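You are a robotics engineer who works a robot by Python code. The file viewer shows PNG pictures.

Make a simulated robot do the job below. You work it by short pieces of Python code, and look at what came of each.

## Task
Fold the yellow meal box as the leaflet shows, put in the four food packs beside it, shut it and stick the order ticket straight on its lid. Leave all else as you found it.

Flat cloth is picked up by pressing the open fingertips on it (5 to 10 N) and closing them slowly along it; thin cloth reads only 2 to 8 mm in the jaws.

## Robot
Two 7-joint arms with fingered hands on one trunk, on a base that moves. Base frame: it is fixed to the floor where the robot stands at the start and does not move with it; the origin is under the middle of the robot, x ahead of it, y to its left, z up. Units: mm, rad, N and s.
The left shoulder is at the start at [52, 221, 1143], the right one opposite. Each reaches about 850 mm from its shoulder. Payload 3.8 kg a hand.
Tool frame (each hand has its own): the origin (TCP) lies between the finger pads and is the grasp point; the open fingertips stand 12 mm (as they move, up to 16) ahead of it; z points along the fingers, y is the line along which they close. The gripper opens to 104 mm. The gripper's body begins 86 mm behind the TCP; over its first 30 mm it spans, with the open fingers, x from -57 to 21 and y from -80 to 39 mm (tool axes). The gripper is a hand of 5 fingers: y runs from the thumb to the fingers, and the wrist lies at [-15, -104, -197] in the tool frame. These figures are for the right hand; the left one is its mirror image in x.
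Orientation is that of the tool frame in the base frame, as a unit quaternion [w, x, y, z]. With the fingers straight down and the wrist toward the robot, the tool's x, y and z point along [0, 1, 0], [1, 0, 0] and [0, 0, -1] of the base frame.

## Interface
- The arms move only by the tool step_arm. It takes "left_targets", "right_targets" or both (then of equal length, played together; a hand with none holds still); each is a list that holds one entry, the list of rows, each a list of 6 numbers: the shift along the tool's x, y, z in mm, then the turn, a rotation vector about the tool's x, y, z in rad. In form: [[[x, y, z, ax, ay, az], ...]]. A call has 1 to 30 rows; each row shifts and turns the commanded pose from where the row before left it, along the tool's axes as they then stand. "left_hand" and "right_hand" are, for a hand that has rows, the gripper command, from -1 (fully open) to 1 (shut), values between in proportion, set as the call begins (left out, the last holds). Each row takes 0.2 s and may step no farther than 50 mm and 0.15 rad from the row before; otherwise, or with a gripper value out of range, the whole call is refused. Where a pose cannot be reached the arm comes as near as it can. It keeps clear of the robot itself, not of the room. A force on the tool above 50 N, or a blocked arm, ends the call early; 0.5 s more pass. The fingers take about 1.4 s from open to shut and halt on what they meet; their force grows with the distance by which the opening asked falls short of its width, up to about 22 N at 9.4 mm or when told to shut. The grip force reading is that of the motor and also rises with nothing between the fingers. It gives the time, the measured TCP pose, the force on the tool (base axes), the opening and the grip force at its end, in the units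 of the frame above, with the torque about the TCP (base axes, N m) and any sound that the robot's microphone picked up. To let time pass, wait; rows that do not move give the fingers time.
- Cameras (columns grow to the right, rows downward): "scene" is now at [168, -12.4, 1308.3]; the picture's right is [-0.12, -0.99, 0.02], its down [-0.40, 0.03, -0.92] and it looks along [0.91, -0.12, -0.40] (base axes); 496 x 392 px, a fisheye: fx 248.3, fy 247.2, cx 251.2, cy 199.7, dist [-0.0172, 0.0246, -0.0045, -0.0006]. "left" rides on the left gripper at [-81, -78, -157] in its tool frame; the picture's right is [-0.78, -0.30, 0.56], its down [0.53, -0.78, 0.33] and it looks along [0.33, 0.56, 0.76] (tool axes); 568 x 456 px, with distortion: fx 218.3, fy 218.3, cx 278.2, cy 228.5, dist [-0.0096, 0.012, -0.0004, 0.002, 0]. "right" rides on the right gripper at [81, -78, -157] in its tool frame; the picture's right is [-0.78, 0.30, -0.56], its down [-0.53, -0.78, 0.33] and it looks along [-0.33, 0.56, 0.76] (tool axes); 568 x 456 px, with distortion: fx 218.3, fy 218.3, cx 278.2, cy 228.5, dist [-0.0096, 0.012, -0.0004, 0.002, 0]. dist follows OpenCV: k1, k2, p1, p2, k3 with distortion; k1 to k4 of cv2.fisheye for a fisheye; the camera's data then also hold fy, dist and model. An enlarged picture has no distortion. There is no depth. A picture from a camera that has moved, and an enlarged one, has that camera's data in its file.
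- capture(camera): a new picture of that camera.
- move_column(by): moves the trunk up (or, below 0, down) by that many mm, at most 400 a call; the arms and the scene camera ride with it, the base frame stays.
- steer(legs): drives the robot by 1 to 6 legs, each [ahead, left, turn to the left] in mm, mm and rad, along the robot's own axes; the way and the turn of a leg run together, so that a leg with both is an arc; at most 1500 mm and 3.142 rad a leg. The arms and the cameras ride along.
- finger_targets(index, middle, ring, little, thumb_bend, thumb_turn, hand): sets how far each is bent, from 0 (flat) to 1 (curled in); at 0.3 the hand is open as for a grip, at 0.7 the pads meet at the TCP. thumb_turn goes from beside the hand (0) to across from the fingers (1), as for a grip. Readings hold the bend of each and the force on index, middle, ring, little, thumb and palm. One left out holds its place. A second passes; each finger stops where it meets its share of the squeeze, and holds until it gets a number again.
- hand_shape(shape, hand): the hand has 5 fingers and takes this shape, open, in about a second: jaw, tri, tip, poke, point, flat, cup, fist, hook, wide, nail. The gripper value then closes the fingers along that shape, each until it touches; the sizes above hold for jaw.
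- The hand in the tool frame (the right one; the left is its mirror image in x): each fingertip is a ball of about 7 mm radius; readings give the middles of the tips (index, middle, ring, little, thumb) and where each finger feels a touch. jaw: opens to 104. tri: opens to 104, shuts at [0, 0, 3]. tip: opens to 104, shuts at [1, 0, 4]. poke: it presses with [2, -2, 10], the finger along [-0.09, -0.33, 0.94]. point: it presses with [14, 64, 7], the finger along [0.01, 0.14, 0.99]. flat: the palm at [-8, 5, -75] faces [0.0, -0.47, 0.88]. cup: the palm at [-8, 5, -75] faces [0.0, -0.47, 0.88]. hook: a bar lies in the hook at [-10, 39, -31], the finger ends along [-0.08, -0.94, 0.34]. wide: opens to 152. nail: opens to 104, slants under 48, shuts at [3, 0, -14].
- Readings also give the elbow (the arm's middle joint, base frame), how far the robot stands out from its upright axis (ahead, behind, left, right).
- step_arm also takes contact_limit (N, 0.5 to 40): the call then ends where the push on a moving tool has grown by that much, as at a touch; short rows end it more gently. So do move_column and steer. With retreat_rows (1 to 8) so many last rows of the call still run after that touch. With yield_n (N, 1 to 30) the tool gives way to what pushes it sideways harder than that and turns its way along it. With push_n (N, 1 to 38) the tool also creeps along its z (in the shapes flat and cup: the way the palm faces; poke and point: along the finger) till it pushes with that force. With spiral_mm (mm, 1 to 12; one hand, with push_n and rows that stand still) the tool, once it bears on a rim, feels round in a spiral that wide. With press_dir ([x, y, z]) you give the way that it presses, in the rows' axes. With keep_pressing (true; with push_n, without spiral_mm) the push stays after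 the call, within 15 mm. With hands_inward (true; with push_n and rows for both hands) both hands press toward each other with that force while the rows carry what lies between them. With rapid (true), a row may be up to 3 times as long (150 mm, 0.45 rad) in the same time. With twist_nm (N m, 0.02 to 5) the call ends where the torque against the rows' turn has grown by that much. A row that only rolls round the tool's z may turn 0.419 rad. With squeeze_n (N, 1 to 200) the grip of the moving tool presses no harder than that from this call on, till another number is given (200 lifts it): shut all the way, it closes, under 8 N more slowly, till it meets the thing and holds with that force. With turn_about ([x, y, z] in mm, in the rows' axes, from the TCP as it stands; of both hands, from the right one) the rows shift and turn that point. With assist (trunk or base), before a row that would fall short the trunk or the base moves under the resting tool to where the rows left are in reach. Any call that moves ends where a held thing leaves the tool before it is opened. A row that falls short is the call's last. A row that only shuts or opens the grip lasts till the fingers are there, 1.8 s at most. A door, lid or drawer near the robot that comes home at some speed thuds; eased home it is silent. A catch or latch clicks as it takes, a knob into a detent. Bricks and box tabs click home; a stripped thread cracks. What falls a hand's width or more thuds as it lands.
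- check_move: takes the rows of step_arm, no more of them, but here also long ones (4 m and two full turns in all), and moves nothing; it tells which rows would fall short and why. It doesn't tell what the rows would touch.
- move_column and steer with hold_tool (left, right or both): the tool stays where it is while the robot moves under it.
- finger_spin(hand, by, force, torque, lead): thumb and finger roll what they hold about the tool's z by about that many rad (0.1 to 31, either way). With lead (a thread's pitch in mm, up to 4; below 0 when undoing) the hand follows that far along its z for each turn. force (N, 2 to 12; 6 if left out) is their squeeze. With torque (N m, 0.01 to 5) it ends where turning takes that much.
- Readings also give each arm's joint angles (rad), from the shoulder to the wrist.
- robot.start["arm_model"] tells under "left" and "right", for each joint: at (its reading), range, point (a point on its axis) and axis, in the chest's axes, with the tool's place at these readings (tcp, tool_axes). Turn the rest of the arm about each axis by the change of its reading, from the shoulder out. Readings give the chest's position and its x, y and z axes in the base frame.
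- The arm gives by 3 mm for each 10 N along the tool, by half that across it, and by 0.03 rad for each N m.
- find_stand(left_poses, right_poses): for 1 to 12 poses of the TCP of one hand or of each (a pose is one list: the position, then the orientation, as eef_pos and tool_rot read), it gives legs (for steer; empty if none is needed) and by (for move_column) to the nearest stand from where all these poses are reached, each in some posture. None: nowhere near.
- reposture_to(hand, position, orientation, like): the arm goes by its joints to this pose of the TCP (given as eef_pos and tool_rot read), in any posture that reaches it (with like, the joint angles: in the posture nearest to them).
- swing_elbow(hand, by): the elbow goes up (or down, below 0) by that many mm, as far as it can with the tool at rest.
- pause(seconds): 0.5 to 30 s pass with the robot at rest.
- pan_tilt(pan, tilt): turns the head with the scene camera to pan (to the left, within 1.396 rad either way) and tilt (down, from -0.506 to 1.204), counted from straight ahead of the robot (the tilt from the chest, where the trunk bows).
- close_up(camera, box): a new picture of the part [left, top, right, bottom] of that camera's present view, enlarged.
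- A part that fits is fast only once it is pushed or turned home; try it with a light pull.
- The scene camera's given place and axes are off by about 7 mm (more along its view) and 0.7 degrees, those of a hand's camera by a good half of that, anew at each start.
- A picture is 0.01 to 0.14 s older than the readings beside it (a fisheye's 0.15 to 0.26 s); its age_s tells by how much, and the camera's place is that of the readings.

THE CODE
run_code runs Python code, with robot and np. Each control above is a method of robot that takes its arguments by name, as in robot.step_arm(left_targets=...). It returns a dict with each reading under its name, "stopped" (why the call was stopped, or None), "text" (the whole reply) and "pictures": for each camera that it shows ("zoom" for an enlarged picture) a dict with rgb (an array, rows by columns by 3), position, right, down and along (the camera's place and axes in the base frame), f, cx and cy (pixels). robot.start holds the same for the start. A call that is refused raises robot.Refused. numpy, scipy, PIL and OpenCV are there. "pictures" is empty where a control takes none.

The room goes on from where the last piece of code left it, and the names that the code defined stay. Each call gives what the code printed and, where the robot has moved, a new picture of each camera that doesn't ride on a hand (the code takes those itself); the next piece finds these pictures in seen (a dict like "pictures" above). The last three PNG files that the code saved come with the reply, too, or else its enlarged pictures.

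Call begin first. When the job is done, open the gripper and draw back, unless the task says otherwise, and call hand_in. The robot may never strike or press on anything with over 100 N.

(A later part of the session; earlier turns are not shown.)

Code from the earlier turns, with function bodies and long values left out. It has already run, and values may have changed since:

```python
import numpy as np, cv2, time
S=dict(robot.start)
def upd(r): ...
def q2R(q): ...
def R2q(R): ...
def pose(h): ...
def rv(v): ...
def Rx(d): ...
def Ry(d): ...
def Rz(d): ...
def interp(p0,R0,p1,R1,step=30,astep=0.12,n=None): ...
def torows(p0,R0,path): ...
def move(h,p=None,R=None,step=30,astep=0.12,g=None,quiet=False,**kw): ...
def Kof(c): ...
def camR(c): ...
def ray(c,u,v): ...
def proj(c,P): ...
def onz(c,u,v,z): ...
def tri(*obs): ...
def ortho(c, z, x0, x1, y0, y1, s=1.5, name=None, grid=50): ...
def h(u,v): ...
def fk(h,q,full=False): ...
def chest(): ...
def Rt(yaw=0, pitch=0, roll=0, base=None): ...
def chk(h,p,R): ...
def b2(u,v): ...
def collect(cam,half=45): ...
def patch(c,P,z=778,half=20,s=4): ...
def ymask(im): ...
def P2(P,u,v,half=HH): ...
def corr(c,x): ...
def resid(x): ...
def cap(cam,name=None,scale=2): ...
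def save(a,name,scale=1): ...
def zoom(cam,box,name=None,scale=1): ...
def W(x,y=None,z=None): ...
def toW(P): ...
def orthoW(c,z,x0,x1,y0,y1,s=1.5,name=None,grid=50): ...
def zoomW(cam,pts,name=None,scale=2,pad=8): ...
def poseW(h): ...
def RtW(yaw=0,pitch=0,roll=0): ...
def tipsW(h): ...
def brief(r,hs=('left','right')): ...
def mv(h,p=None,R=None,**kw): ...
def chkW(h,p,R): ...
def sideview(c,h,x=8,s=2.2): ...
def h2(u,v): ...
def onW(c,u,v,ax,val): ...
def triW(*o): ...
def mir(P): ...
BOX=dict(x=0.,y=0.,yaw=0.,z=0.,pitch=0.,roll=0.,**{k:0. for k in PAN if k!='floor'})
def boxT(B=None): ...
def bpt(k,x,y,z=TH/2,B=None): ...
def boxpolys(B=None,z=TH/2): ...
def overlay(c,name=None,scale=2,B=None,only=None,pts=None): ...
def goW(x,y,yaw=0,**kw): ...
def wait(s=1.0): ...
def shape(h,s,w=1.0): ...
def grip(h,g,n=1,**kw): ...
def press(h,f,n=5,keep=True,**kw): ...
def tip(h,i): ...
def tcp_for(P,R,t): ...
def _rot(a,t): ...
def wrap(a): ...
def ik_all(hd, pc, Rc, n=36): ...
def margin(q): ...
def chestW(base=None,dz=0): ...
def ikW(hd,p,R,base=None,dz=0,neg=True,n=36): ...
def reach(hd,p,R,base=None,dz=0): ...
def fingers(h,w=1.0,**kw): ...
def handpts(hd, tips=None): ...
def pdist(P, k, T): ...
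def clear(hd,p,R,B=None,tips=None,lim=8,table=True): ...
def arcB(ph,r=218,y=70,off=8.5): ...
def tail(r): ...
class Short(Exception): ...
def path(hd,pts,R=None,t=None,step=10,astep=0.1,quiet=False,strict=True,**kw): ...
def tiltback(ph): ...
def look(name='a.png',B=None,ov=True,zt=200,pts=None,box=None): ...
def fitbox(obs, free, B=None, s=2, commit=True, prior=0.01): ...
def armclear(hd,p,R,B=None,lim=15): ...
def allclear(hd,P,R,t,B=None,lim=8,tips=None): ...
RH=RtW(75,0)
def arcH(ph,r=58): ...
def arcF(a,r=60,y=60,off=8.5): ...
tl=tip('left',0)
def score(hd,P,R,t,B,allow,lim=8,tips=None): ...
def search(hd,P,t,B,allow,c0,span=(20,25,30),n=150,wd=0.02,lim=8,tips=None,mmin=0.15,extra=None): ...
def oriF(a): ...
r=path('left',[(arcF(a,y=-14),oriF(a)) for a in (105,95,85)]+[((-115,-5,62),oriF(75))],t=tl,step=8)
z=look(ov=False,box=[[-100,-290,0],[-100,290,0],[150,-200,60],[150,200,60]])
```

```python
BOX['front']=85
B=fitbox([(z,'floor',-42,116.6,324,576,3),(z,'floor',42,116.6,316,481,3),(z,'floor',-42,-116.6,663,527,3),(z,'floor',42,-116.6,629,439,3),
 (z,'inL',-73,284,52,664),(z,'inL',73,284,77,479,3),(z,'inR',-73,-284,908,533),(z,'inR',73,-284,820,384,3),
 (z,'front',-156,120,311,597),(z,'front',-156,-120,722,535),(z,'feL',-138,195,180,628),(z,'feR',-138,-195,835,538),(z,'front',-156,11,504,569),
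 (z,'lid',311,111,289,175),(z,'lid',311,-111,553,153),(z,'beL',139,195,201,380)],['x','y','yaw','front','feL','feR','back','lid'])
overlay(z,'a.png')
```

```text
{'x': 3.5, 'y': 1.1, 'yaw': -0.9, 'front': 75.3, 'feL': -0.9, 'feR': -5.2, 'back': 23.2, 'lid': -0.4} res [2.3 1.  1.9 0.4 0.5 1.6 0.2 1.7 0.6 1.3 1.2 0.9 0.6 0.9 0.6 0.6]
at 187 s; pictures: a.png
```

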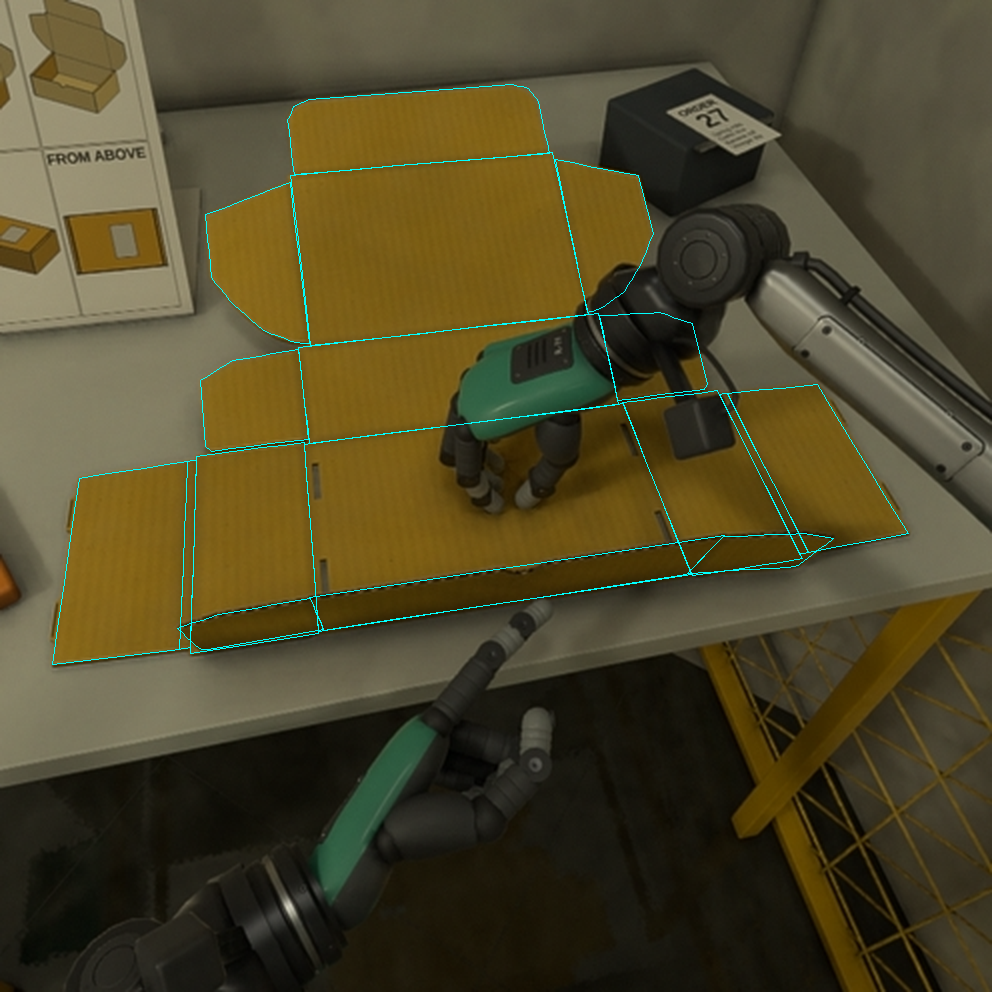

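```python
def Bp(x,y,z):  # box floor frame -> W
    return (boxT()['floor']@np.array([x,y,z,1.]))[:3]
def arcF(a,r=60,y=-14,off=8.5):
    a=np.radians(a); return Bp(-78.5-r*np.cos(a)-off*np.sin(a),y,1.5+r*np.sin(a)-off*np.cos(a))
r=path('right',[(0,-15,30),(20,-12,30),(20,-12,18)],RH,step=6,quiet=True)
r=press('right',14,n=8)
R2=RtW(-40,12,-10)
for a in (75,90,105,120,132):
    B=dict(BOX,front=a); print(a,allclear('left',arcF(a),R2,tl,B),reach('left',tcp_for(arcF(a),R2,tl),R2),{k:v for k,v in clear('right',*poseW('right'),B).items() if 'floor' not in k and 'table' not in k})
print(chkW('left',tcp_for((-140,0,100),R2,tl),R2)[:200])
```

```text
t=191.5 stopped=None ['left_mean force: [-0.01, -0.1, 0.24]', 'right_mean force: [-0.98, -1.79, 13.37]', 'right_still pressing with: 14', 'right_touch: [[8.9, 12.2, 11.8], -, -, -, [3.3, -14.9, 11.9]]']
 right pW=[ 19.7 -14.4  15.7] z=[ 0.   -0.01 -1.  ] y=[ 0.26  0.96 -0.01] F=[-2.1 -1.7 13. ] w=9.3 ff=[4.1, 0.0, 0.0, 0.1, 8.8, 0.0]
75 {'front/f0d': 1} D=308 wrist=[-246.  175.  177.] m=0.21 q=[-0.32 -0.08 -0.51  2.3   0.12 -1.15 -0.3 ] el=[-544.  287.   93.] {}
90 {'front/f0d': 1} D=315 wrist=[-231.  175.  181.] m=0.24 q=[-0.26 -0.1  -0.49  2.27  0.14 -1.18 -0.3 ] el=[-528.  281.   88.] {}
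105 {'front/f0d': 0} D=326 wrist=[-215.  174.  181.] m=0.28 q=[-0.13  0.02 -0.53  2.23  0.19 -1.17 -0.15] el=[-493.  317.   76.] {}
120 {'front/f0d': 0} D=339 wrist=[-200.  174.  177.] m=0.33 q=[-0.09  0.   -0.5   2.18  0.21 -1.17 -0.17] el=[-481.  312.   74.] {}
132 {'front/f0d': -1} D=350 wrist=[-189.  174.  172.] m=0.37 q=[-0.06 -0.01 -0.49  2.14  0.23 -1.16 -0.19] el=[-473.  309.   73.] {}
every row is in reach
left fingertips at the last pose, as now bent (base frame): [[547.0, -98.0, 877.0], [494.0, -1.0, 885.0], [504.0, 11.0, 885.0], [513.0, 20.0, 888.0], [499.0, -55.0, 868.0]]
at 191 s; pictures: scene
```

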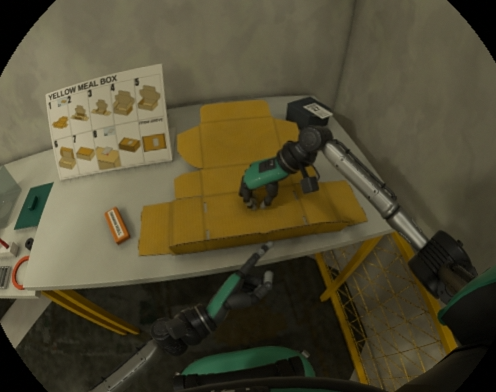

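```python
r=path('left',[((-130,5,90),RtW(-58,40,-65)),((-125,0,85),R2),(arcF(68),R2)],t=tl,step=12,quiet=True)
r=path('left',[(arcF(a),R2) for a in range(75,131,5)],t=tl,step=8); P=tipsW('left')[0]; print(P)
z1=look('a.png',B=dict(BOX,front=125),box=[[-100,-290,0],[-100,290,0],[150,-200,60],[150,200,60]])
r=path('left',[(arcF(a),R2) for a in (120,110,100,90,80,70)],t=tl,step=8)
z=look('b.png',B=dict(BOX,front=88),box=[[-100,-290,0],[-100,290,0],[150,-200,60],[150,200,60]])
```

```text
t=198.9 stopped=None ['left_touch: [[-7.7, 102.1, -24.6], -, -, -, -]', 'right_still pressing with: 14', 'right_touch: [[9.8, 10.9, 12.0], -, -, -, [3.0, -14.4, 11.8]]']
 left pW=[-111.7   48.4    7.5] z=[ 0.06 -0.26 -0.96] y=[ 0.76 -0.61  0.21] F=[-3.3  0.5  1.6] w=51.5 ff=[3.5, 0.0, 0.0, 0.0, 0.1, 0.0]
  pt [-46.7 -12.5  54.4] q [0.199, 0.379, -0.749, 2.154, 0.302, -1.04, 0.258]
[-46.894 -13.168  55.939]
t=201.6 stopped=None ['right_still pressing with: 14', 'right_touch: [[9.2, 12.7, 12.5], -, -, -, [2.7, -16.3, 12.2]]']
 left pW=[-169.5   48.1    8.7] z=[ 0.05 -0.26 -0.97] y=[ 0.78 -0.59  0.2 ] F=[-0.5 -0.4 -0.1] w=50.3 ff=[0.0, 0.0, 0.1, 0.0, 0.2, 0.0]
  pt [-102.5  -11.6   54.2] q [0.051, 0.415, -0.796, 2.3, 0.148, -1.066, 0.335]
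at 202 s; pictures: scene, a.png, b.png
```

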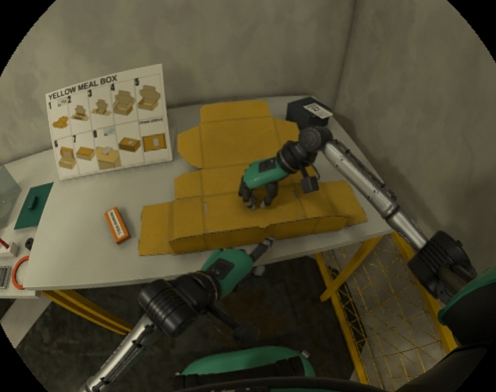

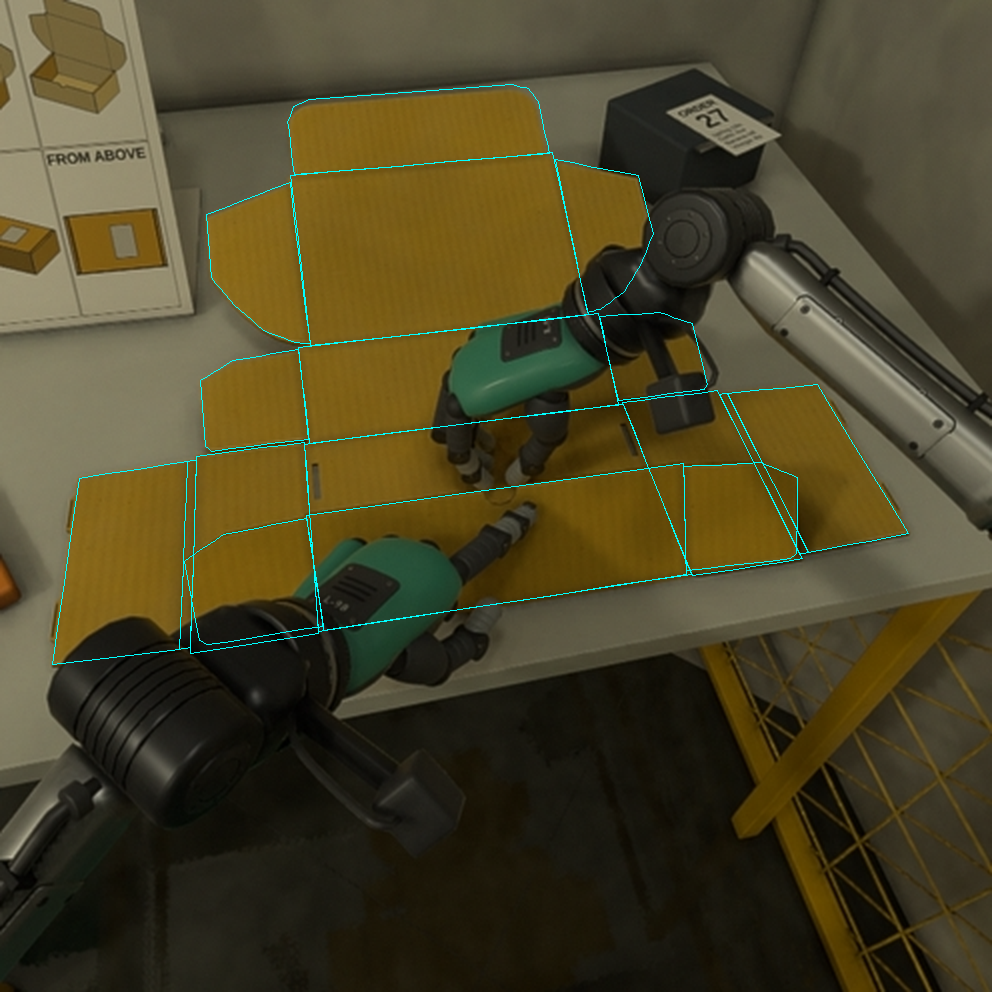

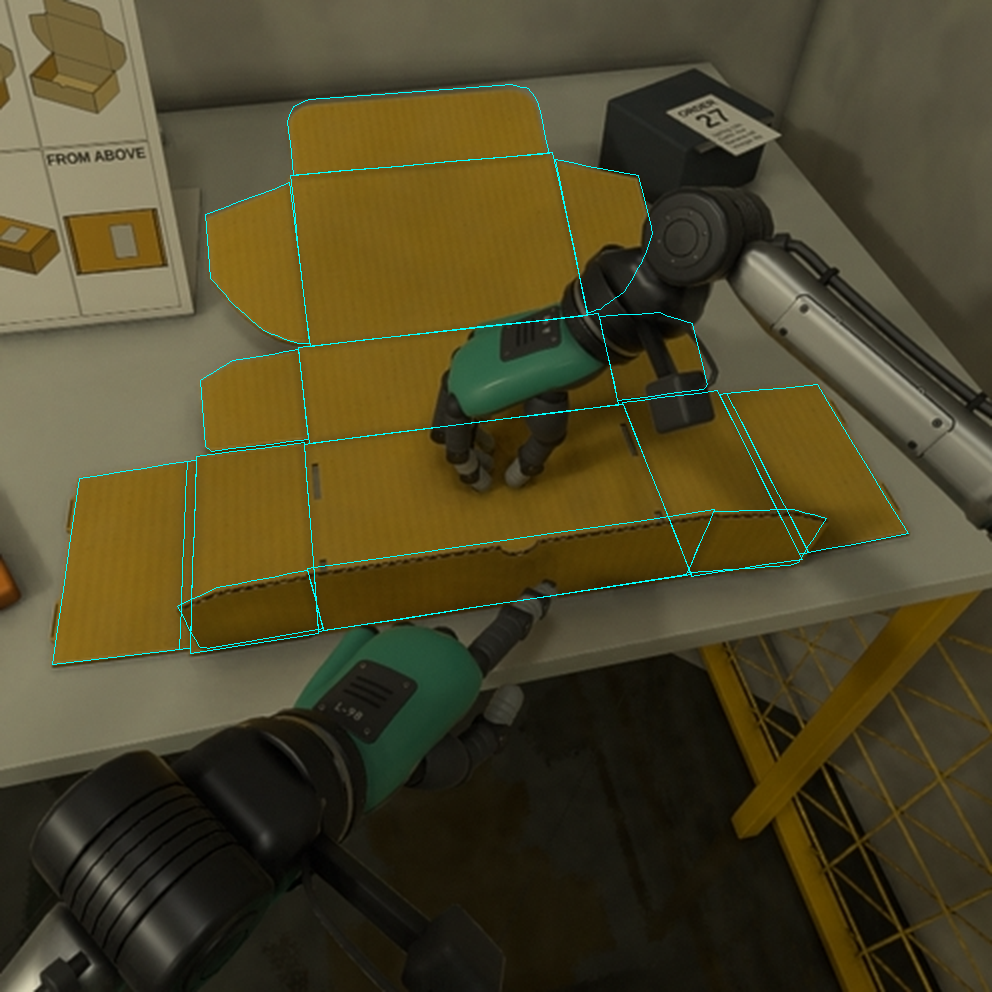

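```python
r=path('left',[(arcF(a),R2) for a in list(range(80,131,10))+[134]],t=tl,step=8,quiet=True)
r=path('left',[(arcF(a),R2) for a in (120,110,100,90,80,70)]+[((-130,10,110),R2)],t=tl,step=8,quiet=True)
r=path('left',[((-90,200,170),RtW(-60,10,-10))],t=tl,step=25)
z=look('b.png',B=dict(BOX,front=89),box=[[-100,-290,0],[-100,290,0],[150,-200,60],[150,200,60]])
BOX['front']=89
def arcK(a,r=60,y=60,off=8.5):
    a=np.radians(a); return Bp(78.5+r*np.cos(a)+off*np.sin(a),y,1.5+r*np.sin(a)-off*np.cos(a))
for a in (25,60,90,120): print(a,arcK(a))
```

```text
Traceback (most recent call last):
  File "code47", line 4, in <module>
    r=path('left',[((-90,200,170),RtW(-60,10,-10))],t=tl,step=25)
  File "code31", line 18, in path
    if not tx.startswith('every row'): raise Short('precheck(%d rows): '%len(sub)+tx.split('\n')[0])
                                       ^^^^^^^^^^^^^^^^^^^^^^^^^^^^^^^^^^^^^^^^^^^^^^^^^^^^^^^^^^^^^
Short: precheck(9 rows): left hand would fall short: row 1, 2, 3, 4, 5, 6, 7, 8, 9 (row 1: joint 4 at its end (1 is at the shoulder); short by 27.0 mm and 0.035 rad; another posture of the arm reaches the last pose; with assist the robot looks for a place from which the rows are in reach)
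at 210 s; pictures: scene
```

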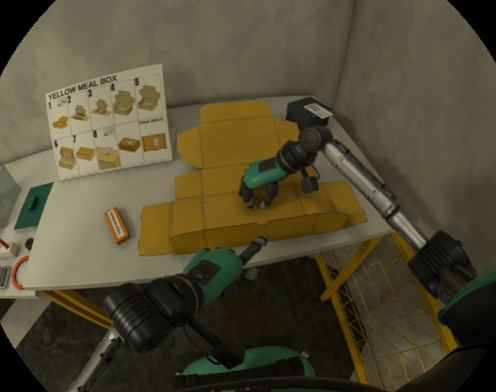

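```python
print(poseW('left')[0],tipsW('left')[0],S['left_joint angles'])
r=path('left',[((-110,40,120),RtW(-65,15,-10)),((-60,130,150),RtW(-85,20,0)),((-20,230,150),RtW(-85,25,0))],t=tl,step=20)
z=look('a.png',B=dict(BOX,front=89),box=[[-100,-290,0],[-100,290,0],[150,-200,60],[150,200,60]])
p,R=poseW('right')
r=path('right',[p+[-38,0,0]],R,step=4,push_n=12,keep_pressing=True)
BOX['front']=89; BOX['x']-=36
z=look('b.png',box=[[-140,-290,0],[-140,290,0],[150,-200,60],[150,200,60]])
```

```text
[-193.911   69.009   61.2  ] [-128.048    9.281  105.462] [0.028, 0.464, -0.764, 2.512, 0.169, -1.232, 0.361]
t=213.4 stopped=None ['right_still pressing with: 14', 'right_touch: [[10.1, 11.5, 11.7], -, -, -, [3.8, -15.8, 11.7]]']
 left pW=[-15.5 308.8  86.9] z=[ 0.03 -0.42 -0.9 ] y=[ 0.08 -0.9   0.43] F=[-0.6  0.6  0.7] w=50.3 ff=[0.1, 0.0, 0.0, 0.1, 0.0, 0.0]
  pt [-20.4 231.4 151.1] q [0.496, 0.801, -0.257, 1.6, 1.887, -1.414, -1.269]
t=215.9 stopped=None ['right_still pressing with: 12', 'right_touch: [[10.5, 12.7, 11.7], -, -, -, [2.7, -15.6, 11.3]]']
 right pW=[-18.4 -13.3  16.7] z=[ 0.01 -0.   -1.  ] y=[ 0.26  0.96 -0.  ] F=[ 2.  -1.1 12.8] w=7.0 ff=[1.0, 0.1, 0.1, 0.0, 12.9, 0.0]
  pt [-18.4 -13.3  16.7] q [0.586, 0.661, -0.564, 1.796, 1.211, -1.299, -0.717]
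at 216 s; pictures: scene, a.png, b.png
```

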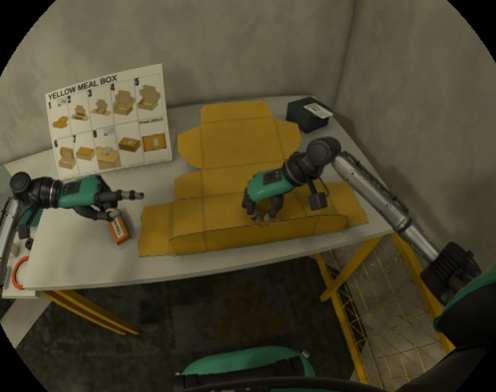

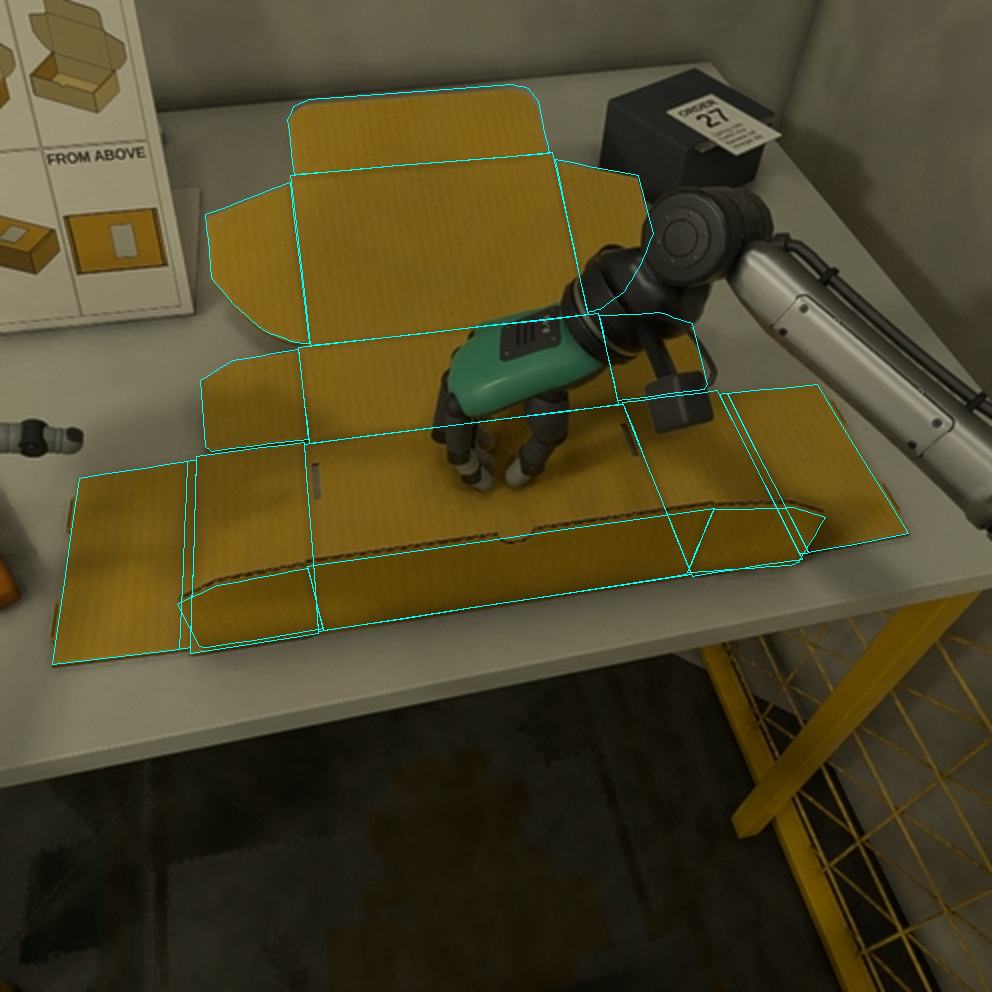

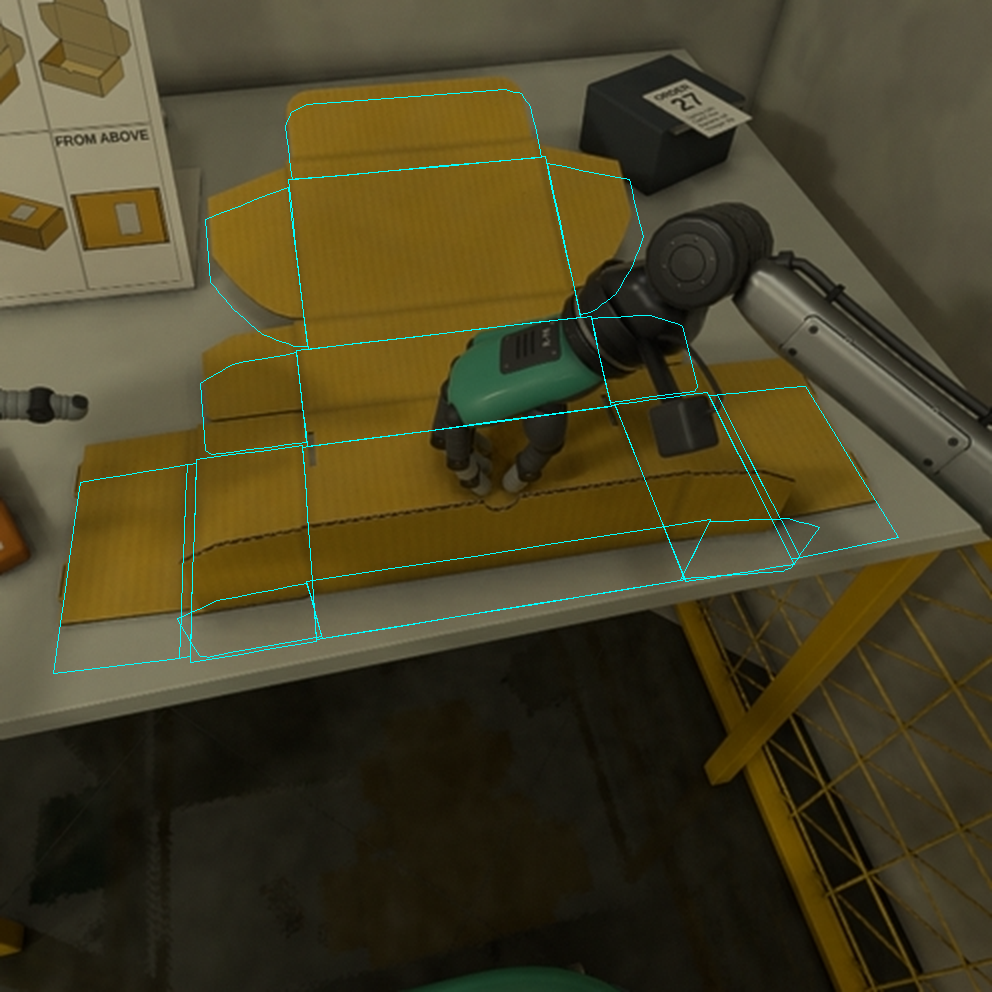

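```python
BOX['x']+=36; BOX['front']=93
p,R=poseW('right')
r=path('right',[(22,0,p[2])],R,step=5,push_n=6,keep_pressing=True)
goW(-370,105,hold_tool='right'); brief(S)
upd(robot.pan_tilt(pan=-0.1,tilt=0.85))
shape('left','flat',2.5)
z=look('a.png',box=[[-100,-290,0],[-100,400,0],[350,-200,100],[350,300,100]])
```

```text
t=218.1 stopped=None ['right_still pressing with: 6', 'right_touch: [[9.5, 12.6, 12.4], -, -, -, [3.8, -14.6, 11.9]]']
 right pW=[19.7  1.3 15.7] z=[-0. -0. -1.] y=[ 0.26  0.96 -0.  ] F=[-2.4 -0.4  6.6] w=8.0 ff=[1.8, 0.1, 0.1, 0.0, 4.4, 0.0]
  pt [19.7  1.3 15.7] q [0.709, 0.557, -0.606, 1.621, 1.197, -1.323, -0.761]
base [-372.6  100.4] -0.4 None ['right_still pressing with: 6', 'right_touch: [[10.2, 10.6, 11.8], -, -, -, -]']
t=221.8 stopped=None ['left_mean force: [-0.14, 0.38, 0.05]', 'right_mean force: [1.68, -0.17, 5.54]', 'right_still pressing with: 6', 'right_touch: [[10.4, 11.0, 12.0], -, -, -, [3.5, -14.2, 11.9]]']
 left pW=[102.6 306.3  85.1] z=[ 0.03 -0.42 -0.91] y=[ 0.07 -0.9   0.42] F=[-0.1  0.2  0.2] w=50.3 ff=[0.0, 0.0, 0.0, 0.1, 0.1, 0.1]
 right pW=[21.4  0.1 15.6] z=[ 0.  0. -1.] y=[0.26 0.96 0.  ] F=[ 1.6 -0.4  5.6] w=8.8 ff=[2.5, 0.1, 0.0, 0.0, 3.0, 0.1]
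left flat [[-12.0, 95.5, -24.5], [10.8, 106.6, -19.3], [33.2, 97.5, -24.2], [54.7, 76.1, -36.3], [-41.3, 57.0, -47.0]]
at 226 s; pictures: scene, a.png
```

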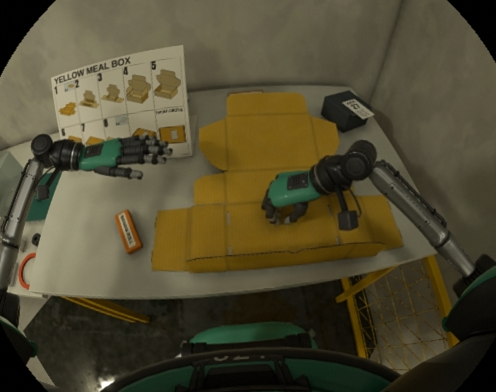

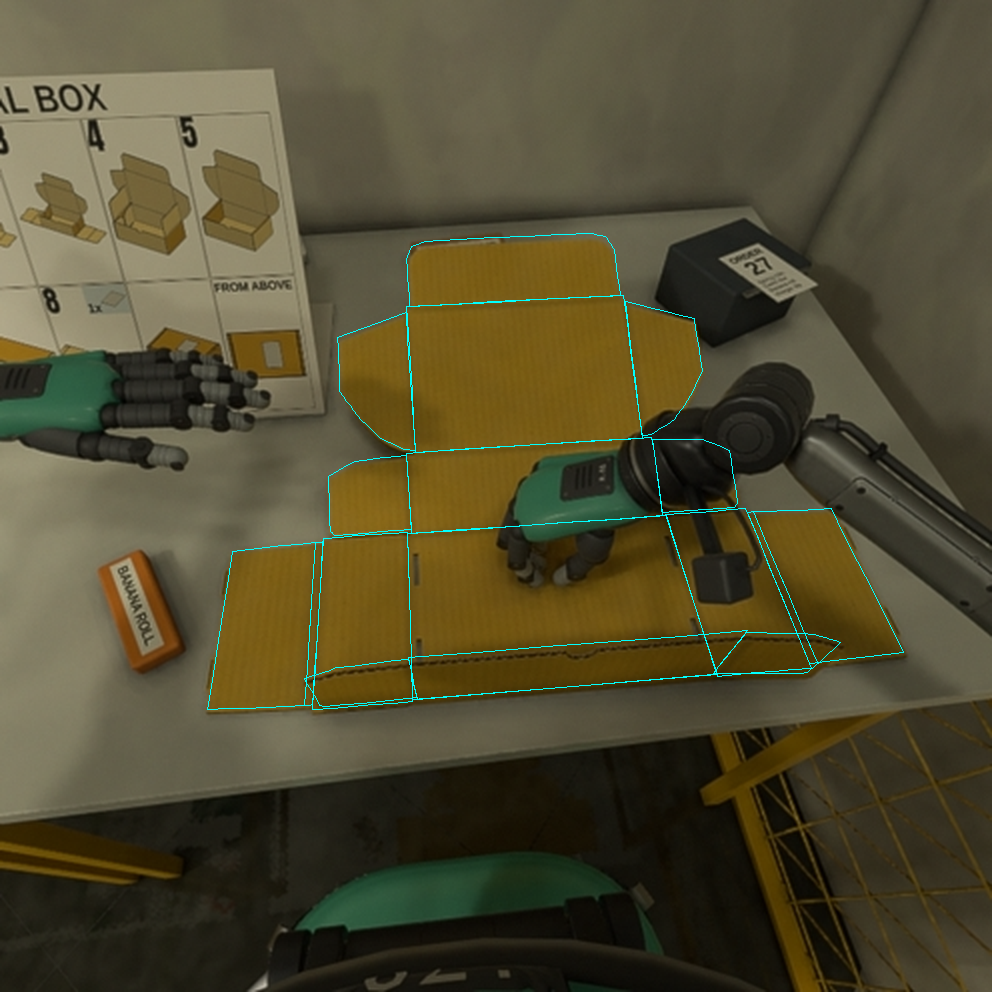

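```python
_clear=clear
def boxdist(P,c,R,hs):
    L=np.abs((P-c)@R)-hs; return np.linalg.norm(np.maximum(L,0),axis=1)+np.minimum(L.max(1),0)
LA=np.degrees(np.arctan2(141,265))
OBS={'leaflet':(np.array([318.5,412,134.]),Ry(LA),np.array([3,215,151.])),'leaffoot':(np.array([342,412,2.]),np.eye(3),np.array([96,208,2.])),
     'banana':(np.array([32,355,12.]),Rz(27),np.array([58,25,13.])),'printer':(np.array([410,-290,50.]),Rz(25),np.array([70,60,50.])),
     'wallR':(np.array([0,-600,0.]),np.eye(3),np.array([1500,90,1500.])),'wallB':(np.array([700,0,0.]),np.eye(3),np.array([85,1500,1500.]))}
def clear(hd,p,R,B=None,tips=None,lim=8,table=True):
    out=_clear(hd,p,R,B,tips,lim,table)
    hp=handpts(hd,tips); P=np.array([R@a+p for a,_,_ in hp]); rad=np.array([b for _,b,_ in hp])
    for k,(c,Ro,hs) in OBS.items():
        d=boxdist(P,c,Ro,hs)-rad; i=d.argmin()
        if d[i]<lim+7: out[k+'/'+hp[i][2]]=round(float(d[i]))-7
    return out
tl=tip('left',0)
def arcK(a,r=115,y=80,off=8.5):
    a=np.radians(a); return Bp(78.5+r*np.cos(a)+off*np.sin(a),y,1.5+r*np.sin(a)-off*np.cos(a))
c=(-88,32,20)
for a in (23,35,45,55,65,75):
    B=dict(BOX,back=a); b=search('left',arcK(a),tl,B,['lid/f0d','lid/f1d','dustL/f0d'],c,span=(15,15,25),lim=6,wd=0.01); c=b[1]
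    R=RtW(*c); print(a,b[1:],reach('left',tcp_for(arcK(a),R,tl),R),{k:v for k,v in clear('right',*poseW('right'),B).items() if 'floor' not in k and 'table' not in k})
```

```text
23 (array([-91.,  18.,  52.]), {'lid/f0p': 5, 'lid/f0d': -8, 'lid/f1d': -7, 'lid/f2d': 6, 'inL/cam': 5, 'dustL/f0p': 5, 'dustL/f0d': 5, 'dustL/palm': 5, 'dustL/thp': 6, 'dustL/thd': 2, 'table/cam': 4}, 0.84) D=513 wrist=[132. 323. 123.] m=0.87 q=[ 0.69  0.54 -0.72  1.4   1.75 -0.67 -2.13] el=[-166.  459.  154.] {}
35 (array([-90.,  19.,  62.]), {'lid/f0p': 5, 'lid/f0d': -9, 'lid/f1d': -7, 'lid/f2d': 4, 'inL/cam': 5, 'dustL/f0p': 5, 'dustL/f0d': 5, 'dustL/palm': 6, 'dustL/thp': 6, 'dustL/thd': 2}, 0.97) D=488 wrist=[108. 324. 130.] m=0.98 q=[ 1.03  0.8  -1.32  1.53 -0.51  0.29  0.38] el=[-141.  515.  229.] {}
45 (array([-98.,  13.,  75.]), {'lid/f0p': 4, 'lid/f0d': -8, 'lid/f1d': -6, 'dustL/f0p': 5, 'dustL/f0d': 4, 'dustL/palm': 5, 'dustL/thp': 4, 'dustL/thd': 2}, 0.89) D=472 wrist=[ 92. 325. 135.] m=0.90 q=[ 1.    0.84 -1.31  1.61 -0.17  0.27 -0.16] el=[-152.  525.  231.] {}
55 (array([-85.,  24.,  81.]), {'lid/f0p': 5, 'lid/f0d': -8, 'lid/f1p': 6, 'lid/f1d': -8, 'lid/f2d': 4, 'inL/cam': 2, 'dustL/f0p': 5, 'dustL/f0d': 5, 'dustL/palm': 5, 'dustL/f1p': 6, 'dustL/f1d': 6, 'dustL/thd': 2, 'table/cam': 5}, 0.8) D=450 wrist=[ 63. 324. 129.] m=0.79 q=[ 0.74  0.84 -1.03  1.72 -0.3   0.24 -0.21] el=[-188.  527.  197.] {}
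65 (array([-77.,  33.,  92.]), {'lid/f0p': 5, 'lid/f0d': -8, 'lid/f1p': 6, 'lid/f1d': -7, 'lid/f2d': 5, 'inL/cam': 4, 'dustL/f0p': 5, 'dustL/f0d': 5, 'dustL/palm': 5, 'dustL/thp': 5, 'dustL/thd': 2}, 0.7) D=435 wrist=[ 45. 326. 128.] m=0.73 q=[ 0.68  0.88 -1.01  1.79  0.01  0.27 -0.7 ] el=[-200.  534.  197.] {}
75 (array([-78.,  34., 105.]), {'lid/f0p': 4, 'lid/f0d': -8, 'lid/f1p': 6, 'lid/f1d': -6, 'dustL/f0p': 4, 'dustL/f0d': 3, 'dustL/palm': 3, 'dustL/f1p': 6, 'dustL/f1d': 6, 'dustL/thp': 4, 'dustL/thd': 3}, 0.68) D=423 wrist=[ 30. 328. 128.] m=0.67 q=[ 1.38  0.97 -1.88  1.84 -2.02 -0.59  1.39] el=[-146.  551.  295.] {}
at 226 s; pictures: none, as the robot has not moved
```

```python
def oriK(a): return RtW(-88,39,np.interp(a,[23,35,45,55,70],[8,27,42,53,68]))
for a in (23,35,45,55,65,72):
    B=dict(BOX,back=a); R=oriK(a); P=arcK(a,122,75); print(a,P.round(),allclear('left',P,R,tl,B,lim=7),reach('left',tcp_for(P,R,tl),R))
P0=arcK(23,122,75)+[0,0,-6]
for dy in (140,100,60,30,0): print(dy,allclear('left',P0+[0,dy,0],oriK(23),tl,lim=7))
```

```text
23 [199.  73.  41.] {'back/thd': 4, 'lid/f0p': -5, 'lid/f0d': -9, 'lid/f1p': -1, 'lid/f1d': -1, 'lid/f2p': -3, 'lid/f2d': -3, 'lid/thd': 0, 'beL/thd': 6, 'dustL/f0p': -10, 'dustL/f0d': -5, 'dustL/palm': -6, 'dustL/f1p': -4, 'dustL/f1d': 0, 'dustL/f2p': -5, 'dustL/f2d': -5, 'dustL/thd': -3, 'table/thp': 3, 'table/thd': 4, 'table/wrist': 4, 'table/cam': 2, 'leaflet/palm': -3, 'leaffoot/wrist': 2} D=619 wrist=[215. 338.  53.] m=0.36 q=[ 0.98  0.02 -0.01  0.39  1.38 -1.44 -2.04] el=[-84. 332. 191.]
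35 [188.  73.  65.] {'back/thd': 6, 'lid/f0p': -4, 'lid/f0d': -8, 'lid/f1p': -4, 'lid/f1d': -4, 'lid/f2p': -6, 'lid/f2d': -6, 'lid/thd': 3, 'dustL/f0p': -9, 'dustL/f0d': -4, 'dustL/palm': -10, 'dustL/f1p': -8, 'dustL/f1d': -3, 'dustL/f2p': -9, 'dustL/f2d': -9, 'dustL/f3p': 1, 'dustL/f3d': 1, 'dustL/thd': 1, 'table/cam': 4} D=590 wrist=[199. 338.  84.] m=0.70 q=[ 0.87  0.3  -0.65  0.84  2.04 -1.16 -2.16] el=[-114.  396.  168.]
45 [175.  73.  82.] {'lid/f0p': -4, 'lid/f0d': -8, 'lid/f1p': -6, 'lid/f1d': -6, 'lid/f2p': -4, 'lid/f2d': -9, 'lid/f3d': 2, 'lid/thd': 5, 'dustL/f0p': -9, 'dustL/f0d': -3, 'dustL/palm': -13, 'dustL/f1p': -11, 'dustL/f1d': -5, 'dustL/f2p': -9, 'dustL/f2d': -5, 'dustL/f3p': -5, 'dustL/f3d': -5, 'dustL/thd': 3, 'table/cam': 7} D=564 wrist=[181. 338. 106.] m=0.70 q=[ 0.73  0.29 -0.45  1.07  1.87 -1.14 -2.28] el=[-141.  398.  145.]
55 [160.  74.  97.] {'lid/f0p': -3, 'lid/f0d': -8, 'lid/f1p': -7, 'lid/f1d': -7, 'lid/f2p': -3, 'lid/f2d': -8, 'lid/f3d': 0, 'lid/thd': 5, 'dustL/f0p': -10, 'dustL/f0d': -3, 'dustL/palm': -13, 'dustL/f1p': -11, 'dustL/f1d': -5, 'dustL/f2p': -10, 'dustL/f2d': -4, 'dustL/f3p': -6, 'dustL/f3d': -6, 'dustL/thd': 3} D=538 wrist=[160. 338. 123.] m=0.64 q=[ 0.61  0.23 -0.27  1.25  1.7  -1.18 -2.36] el=[-165.  386.  123.]
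65 [142.  74. 108.] {'lid/f0p': -3, 'lid/f0d': -8, 'lid/f1p': -7, 'lid/f1d': -7, 'lid/f2p': -3, 'lid/f2d': -8, 'lid/f3d': 0, 'lid/thd': 5, 'dustL/f0p': -10, 'dustL/f0d': -3, 'dustL/palm': -13, 'dustL/f1p': -11, 'dustL/f1d': -5, 'dustL/f2p': -10, 'dustL/f2d': -4, 'dustL/f3p': -6, 'dustL/f3d': -6, 'dustL/thd': 3} D=512 wrist=[138. 338. 136.] m=0.54 q=[ 0.53  0.26 -0.25  1.4   1.71 -1.15 -2.46] el=[-186.  393.  113.]
72 [129.  74. 115.] {'lid/f0p': -3, 'lid/f0d': -8, 'lid/f1p': -6, 'lid/f1d': -6, 'lid/f2p': -5, 'lid/f2d': -9, 'lid/f3d': 2, 'lid/thd': 4, 'dustL/f0p': -10, 'dustL/f0d': -3, 'dustL/palm': -13, 'dustL/f1p': -11, 'dustL/f1d': -5, 'dustL/f2p': -9, 'dustL/f2d': -5, 'dustL/f3p': -4, 'dustL/f3d': -4, 'dustL/thd': 2} D=495 wrist=[122. 338. 143.] m=0.50 q=[ 0.46  0.15 -0.11  1.5   1.57 -1.24 -2.5 ] el=[-203.  365.   99.]
140 {'table/thp': -3, 'table/thd': -2, 'table/wrist': -2, 'table/cam': -4, 'leaflet/f3d': -13, 'leaffoot/wrist': -3, 'noik': 1}
100 {'table/thp': -3, 'table/thd': -2, 'table/wrist': -2, 'table/cam': -4, 'leaflet/f3d': -13, 'leaffoot/wrist': -3, 'noik': 1}
60 {'dustL/f0p': -7, 'dustL/f0d': -7, 'dustL/f1p': 5, 'dustL/f1d': 5, 'dustL/f2p': 1, 'dustL/f2d': 1, 'table/thp': -3, 'table/thd': -2, 'table/wrist': -2, 'table/cam': -4, 'leaflet/palm': -9, 'leaffoot/wrist': -3, 'banana/cam': -4, 'noik': 1}
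30 {'lid/f0d': 2, 'dustL/f0p': -9, 'dustL/f0d': -9, 'dustL/f1p': 3, 'dustL/f1d': 5, 'dustL/palm': 4, 'dustL/f2p': 1, 'dustL/f2d': 1, 'dustL/thd': 6, 'table/thp': -3, 'table/thd': -2, 'table/wrist': -2, 'table/cam': -4, 'leaflet/palm': -9, 'leaffoot/wrist': -3, 'noik': 1}
0 {'back/thd': 6, 'lid/f0p': -9, 'lid/f0d': -9, 'lid/f1p': 5, 'lid/f1d': 5, 'lid/f2p': 2, 'lid/f2d': 2, 'lid/thd': 5, 'dustL/f0p': -9, 'dustL/f0d': -9, 'dustL/palm': 0, 'dustL/f1p': 2, 'dustL/f1d': 6, 'dustL/f2p': 1, 'dustL/f2d': 1, 'dustL/thd': 3, 'table/thp': -3, 'table/thd': -2, 'table/wrist': -2, 'table/cam': -4, 'leaflet/palm': -6, 'leaffoot/wrist': -3}
at 226 s; pictures: none, as the robot has not moved
```

```python
shape('left','jaw',1.0)
fingers('left',index=0.05,middle=0.05,ring=0.05,little=0.05,thumb_bend=0.66,thumb_turn=1.0,w=2.0)
tl=tip('left',4)
z=zoomW('scene',[poseW('left')[0]+v for v in [(-60,-110,0),(60,-110,100),(-60,200,0),(60,200,200)]],'a.png')
def oriK(a): return RtW(-82,52,np.interp(a,[23,35,90],[5,15,52]))
for a in (23,35,45,55,65,75,85,95):
    B=dict(BOX,back=a); R=oriK(a); P=arcK(a,100,103,9); print(a,P.round(),allclear('left',P,R,tl,B,lim=7),reach('left',tcp_for(P,R,tl),R)[:50])
P0=arcK(23,100,103,9)+[0,0,-7]
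for dy in (100,75,50,25,0): print(dy,allclear('left',P0+[-dy*.14,dy,0],oriK(23),tl,lim=7))
```

```text
left jaw [[-6.0, 53.8, 4.0], [11.2, 59.6, 3.5], [26.9, 58.8, 0.1], [43.2, 57.1, -18.9], [0.2, -59.9, 2.0]]
left [0.02, 0.05, 0.05, 0.03, 0.32, 1.0] [[-10.9, 92.4, -21.1], [11.3, 99.6, -12.9], [31.9, 91.4, -17.6], [51.0, 73.7, -33.5], [2.3, -27.5, 6.2]]
23 [179. 101.  32.] {'lid/thd': -2, 'dustL/thp': 2, 'dustL/thd': -9} D=547 wrist=[157. 308.  98.] m=0.71 q=[ 0.7   0.36
35 [171. 101.  51.] {'lid/thd': -3, 'dustL/thp': 3, 'dustL/thd': -9} D=520 wrist=[137. 307. 117.] m=0.75 q=[ 0.63  0.4 
45 [161. 102.  66.] {'lid/thd': -3, 'dustL/thp': 3, 'dustL/thd': -9} D=499 wrist=[120. 306. 131.] m=0.78 q=[ 0.58  0.44
55 [148. 102.  78.] {'lid/thd': -3, 'dustL/thp': 4, 'dustL/thd': -9} D=476 wrist=[100. 305. 141.] m=0.82 q=[ 0.52  0.47
65 [134. 102.  88.] {'lid/thd': -3, 'dustL/thp': 4, 'dustL/thd': -9} D=454 wrist=[ 78. 304. 148.] m=0.81 q=[ 0.45  0.49
75 [118. 102.  96.] {'lid/thd': -3, 'dustL/thp': 4, 'dustL/thd': -9} D=432 wrist=[ 56. 303. 152.] m=0.71 q=[ 0.32  0.39
85 [101. 103. 100.] {'lid/thd': -3, 'dustL/thp': 4, 'dustL/thd': -9} D=412 wrist=[ 33. 303. 153.] m=0.63 q=[ 0.2   0.26
95 [ 84. 103. 102.] {'lid/thd': -3, 'dustL/thp': 3, 'dustL/thd': -9} D=395 wrist=[ 12. 303. 152.] m=0.55 q=[ 0.13  0.27
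100 {}
75 {}
50 {'beL/thd': 6, 'dustL/thd': 7}
25 {'beL/thp': 6, 'beL/thd': 6, 'dustL/thd': -3}
0 {'lid/thd': 1, 'dustL/thp': -4, 'dustL/thd': -10}
at 233 s; pictures: scene, a.png
```

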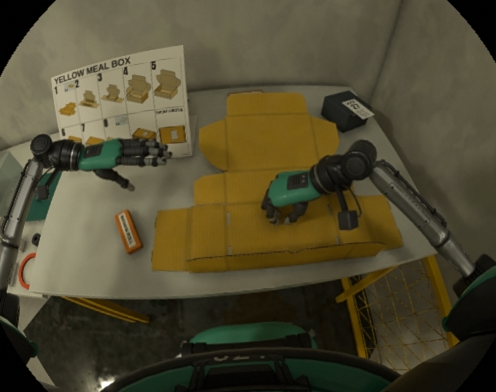

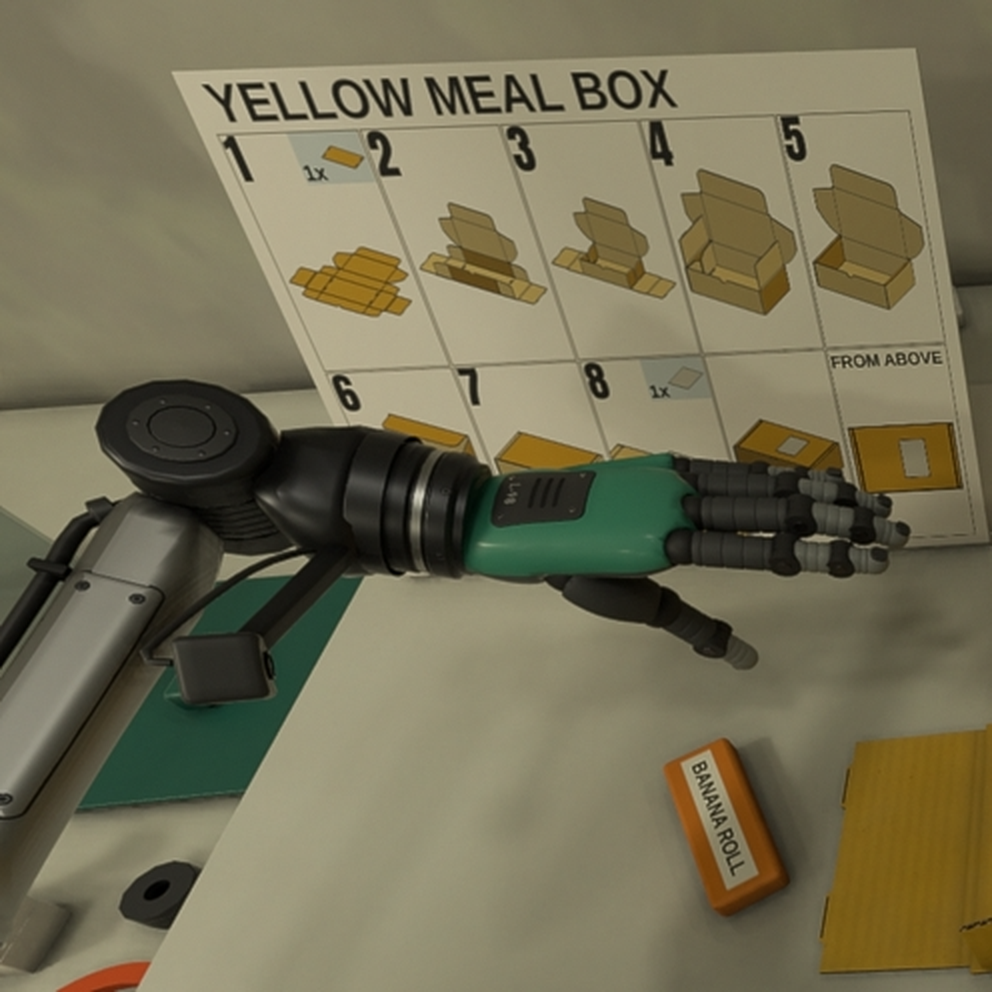

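```python
fingers('left',thumb_bend=0.78,w=2.0)
fingers('left',thumb_bend=0.78,w=1.0)
z=zoomW('scene',[poseW('left')[0]+v for v in [(-60,-110,0),(60,-110,100),(-60,120,0),(60,120,150)]],'a.png')
tl=tip('left',4)
def oriK(a): return RtW(-82,np.interp(a,[23,60,90],[54,60,60]),np.interp(a,[23,35,90],[5,15,50]))
for a in (23,35,55,75,85,95):
    B=dict(BOX,back=a); R=oriK(a); P=arcK(a,96,103,9); print(a,P.round(),allclear('left',P,R,tl,B,lim=7),reach('left',tcp_for(P,R,tl),R)[:50])
```

```text
left [0.02, 0.05, 0.05, 0.01, 0.33, 1.0] [[-10.9, 92.4, -21.1], [11.3, 99.6, -12.9], [31.9, 91.4, -17.6], [51.5, 74.9, -34.0], [-0.3, -13.1, 5.4]]
left [0.02, 0.05, 0.05, 0.01, 0.33, 1.0] [[-10.9, 92.4, -21.1], [11.3, 99.6, -12.9], [31.9, 91.4, -17.6], [51.5, 74.9, -34.0], [0.5, -11.9, 5.2]]
23 [175. 101.  31.] {'back/thd': 6, 'lid/thd': 0, 'beL/thp': 3, 'beL/thd': 4, 'dustL/thp': -2, 'dustL/thd': -11} D=557 wrist=[156. 319.  76.] m=0.67 q=[ 0.64  0.27
35 [167. 102.  49.] {'back/thd': 6, 'lid/thd': 0, 'beL/thp': 3, 'beL/thd': 4, 'dustL/thp': -2, 'dustL/thd': -10} D=538 wrist=[141. 320.  88.] m=0.70 q=[ 0.58  0.3 
55 [146. 102.  75.] {'back/thd': 7, 'lid/thd': 0, 'beL/thp': 5, 'beL/thd': 6, 'dustL/thp': -3, 'dustL/thd': -10} D=509 wrist=[117. 321. 103.] m=0.74 q=[ 0.49  0.34
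75 [117. 102.  92.] {'lid/thd': 0, 'dustL/thp': -5, 'dustL/thd': -10} D=474 wrist=[ 84. 321. 117.] m=0.78 q=[ 0.38  0.38
85 [101. 103.  96.] {'lid/thd': 0, 'dustL/thp': -5, 'dustL/thd': -10} D=455 wrist=[ 65. 321. 121.] m=0.73 q=[ 0.32  0.4 
95 [ 84. 103.  98.] {'lid/thd': 0, 'dustL/f3p': 7, 'dustL/palm': 3, 'dustL/thp': -6, 'dustL/thd': -10} D=440 wrist=[ 47. 321. 123.] m=0.69 q=[ 0.25  0.41
at 238 s; pictures: scene, a.png
```

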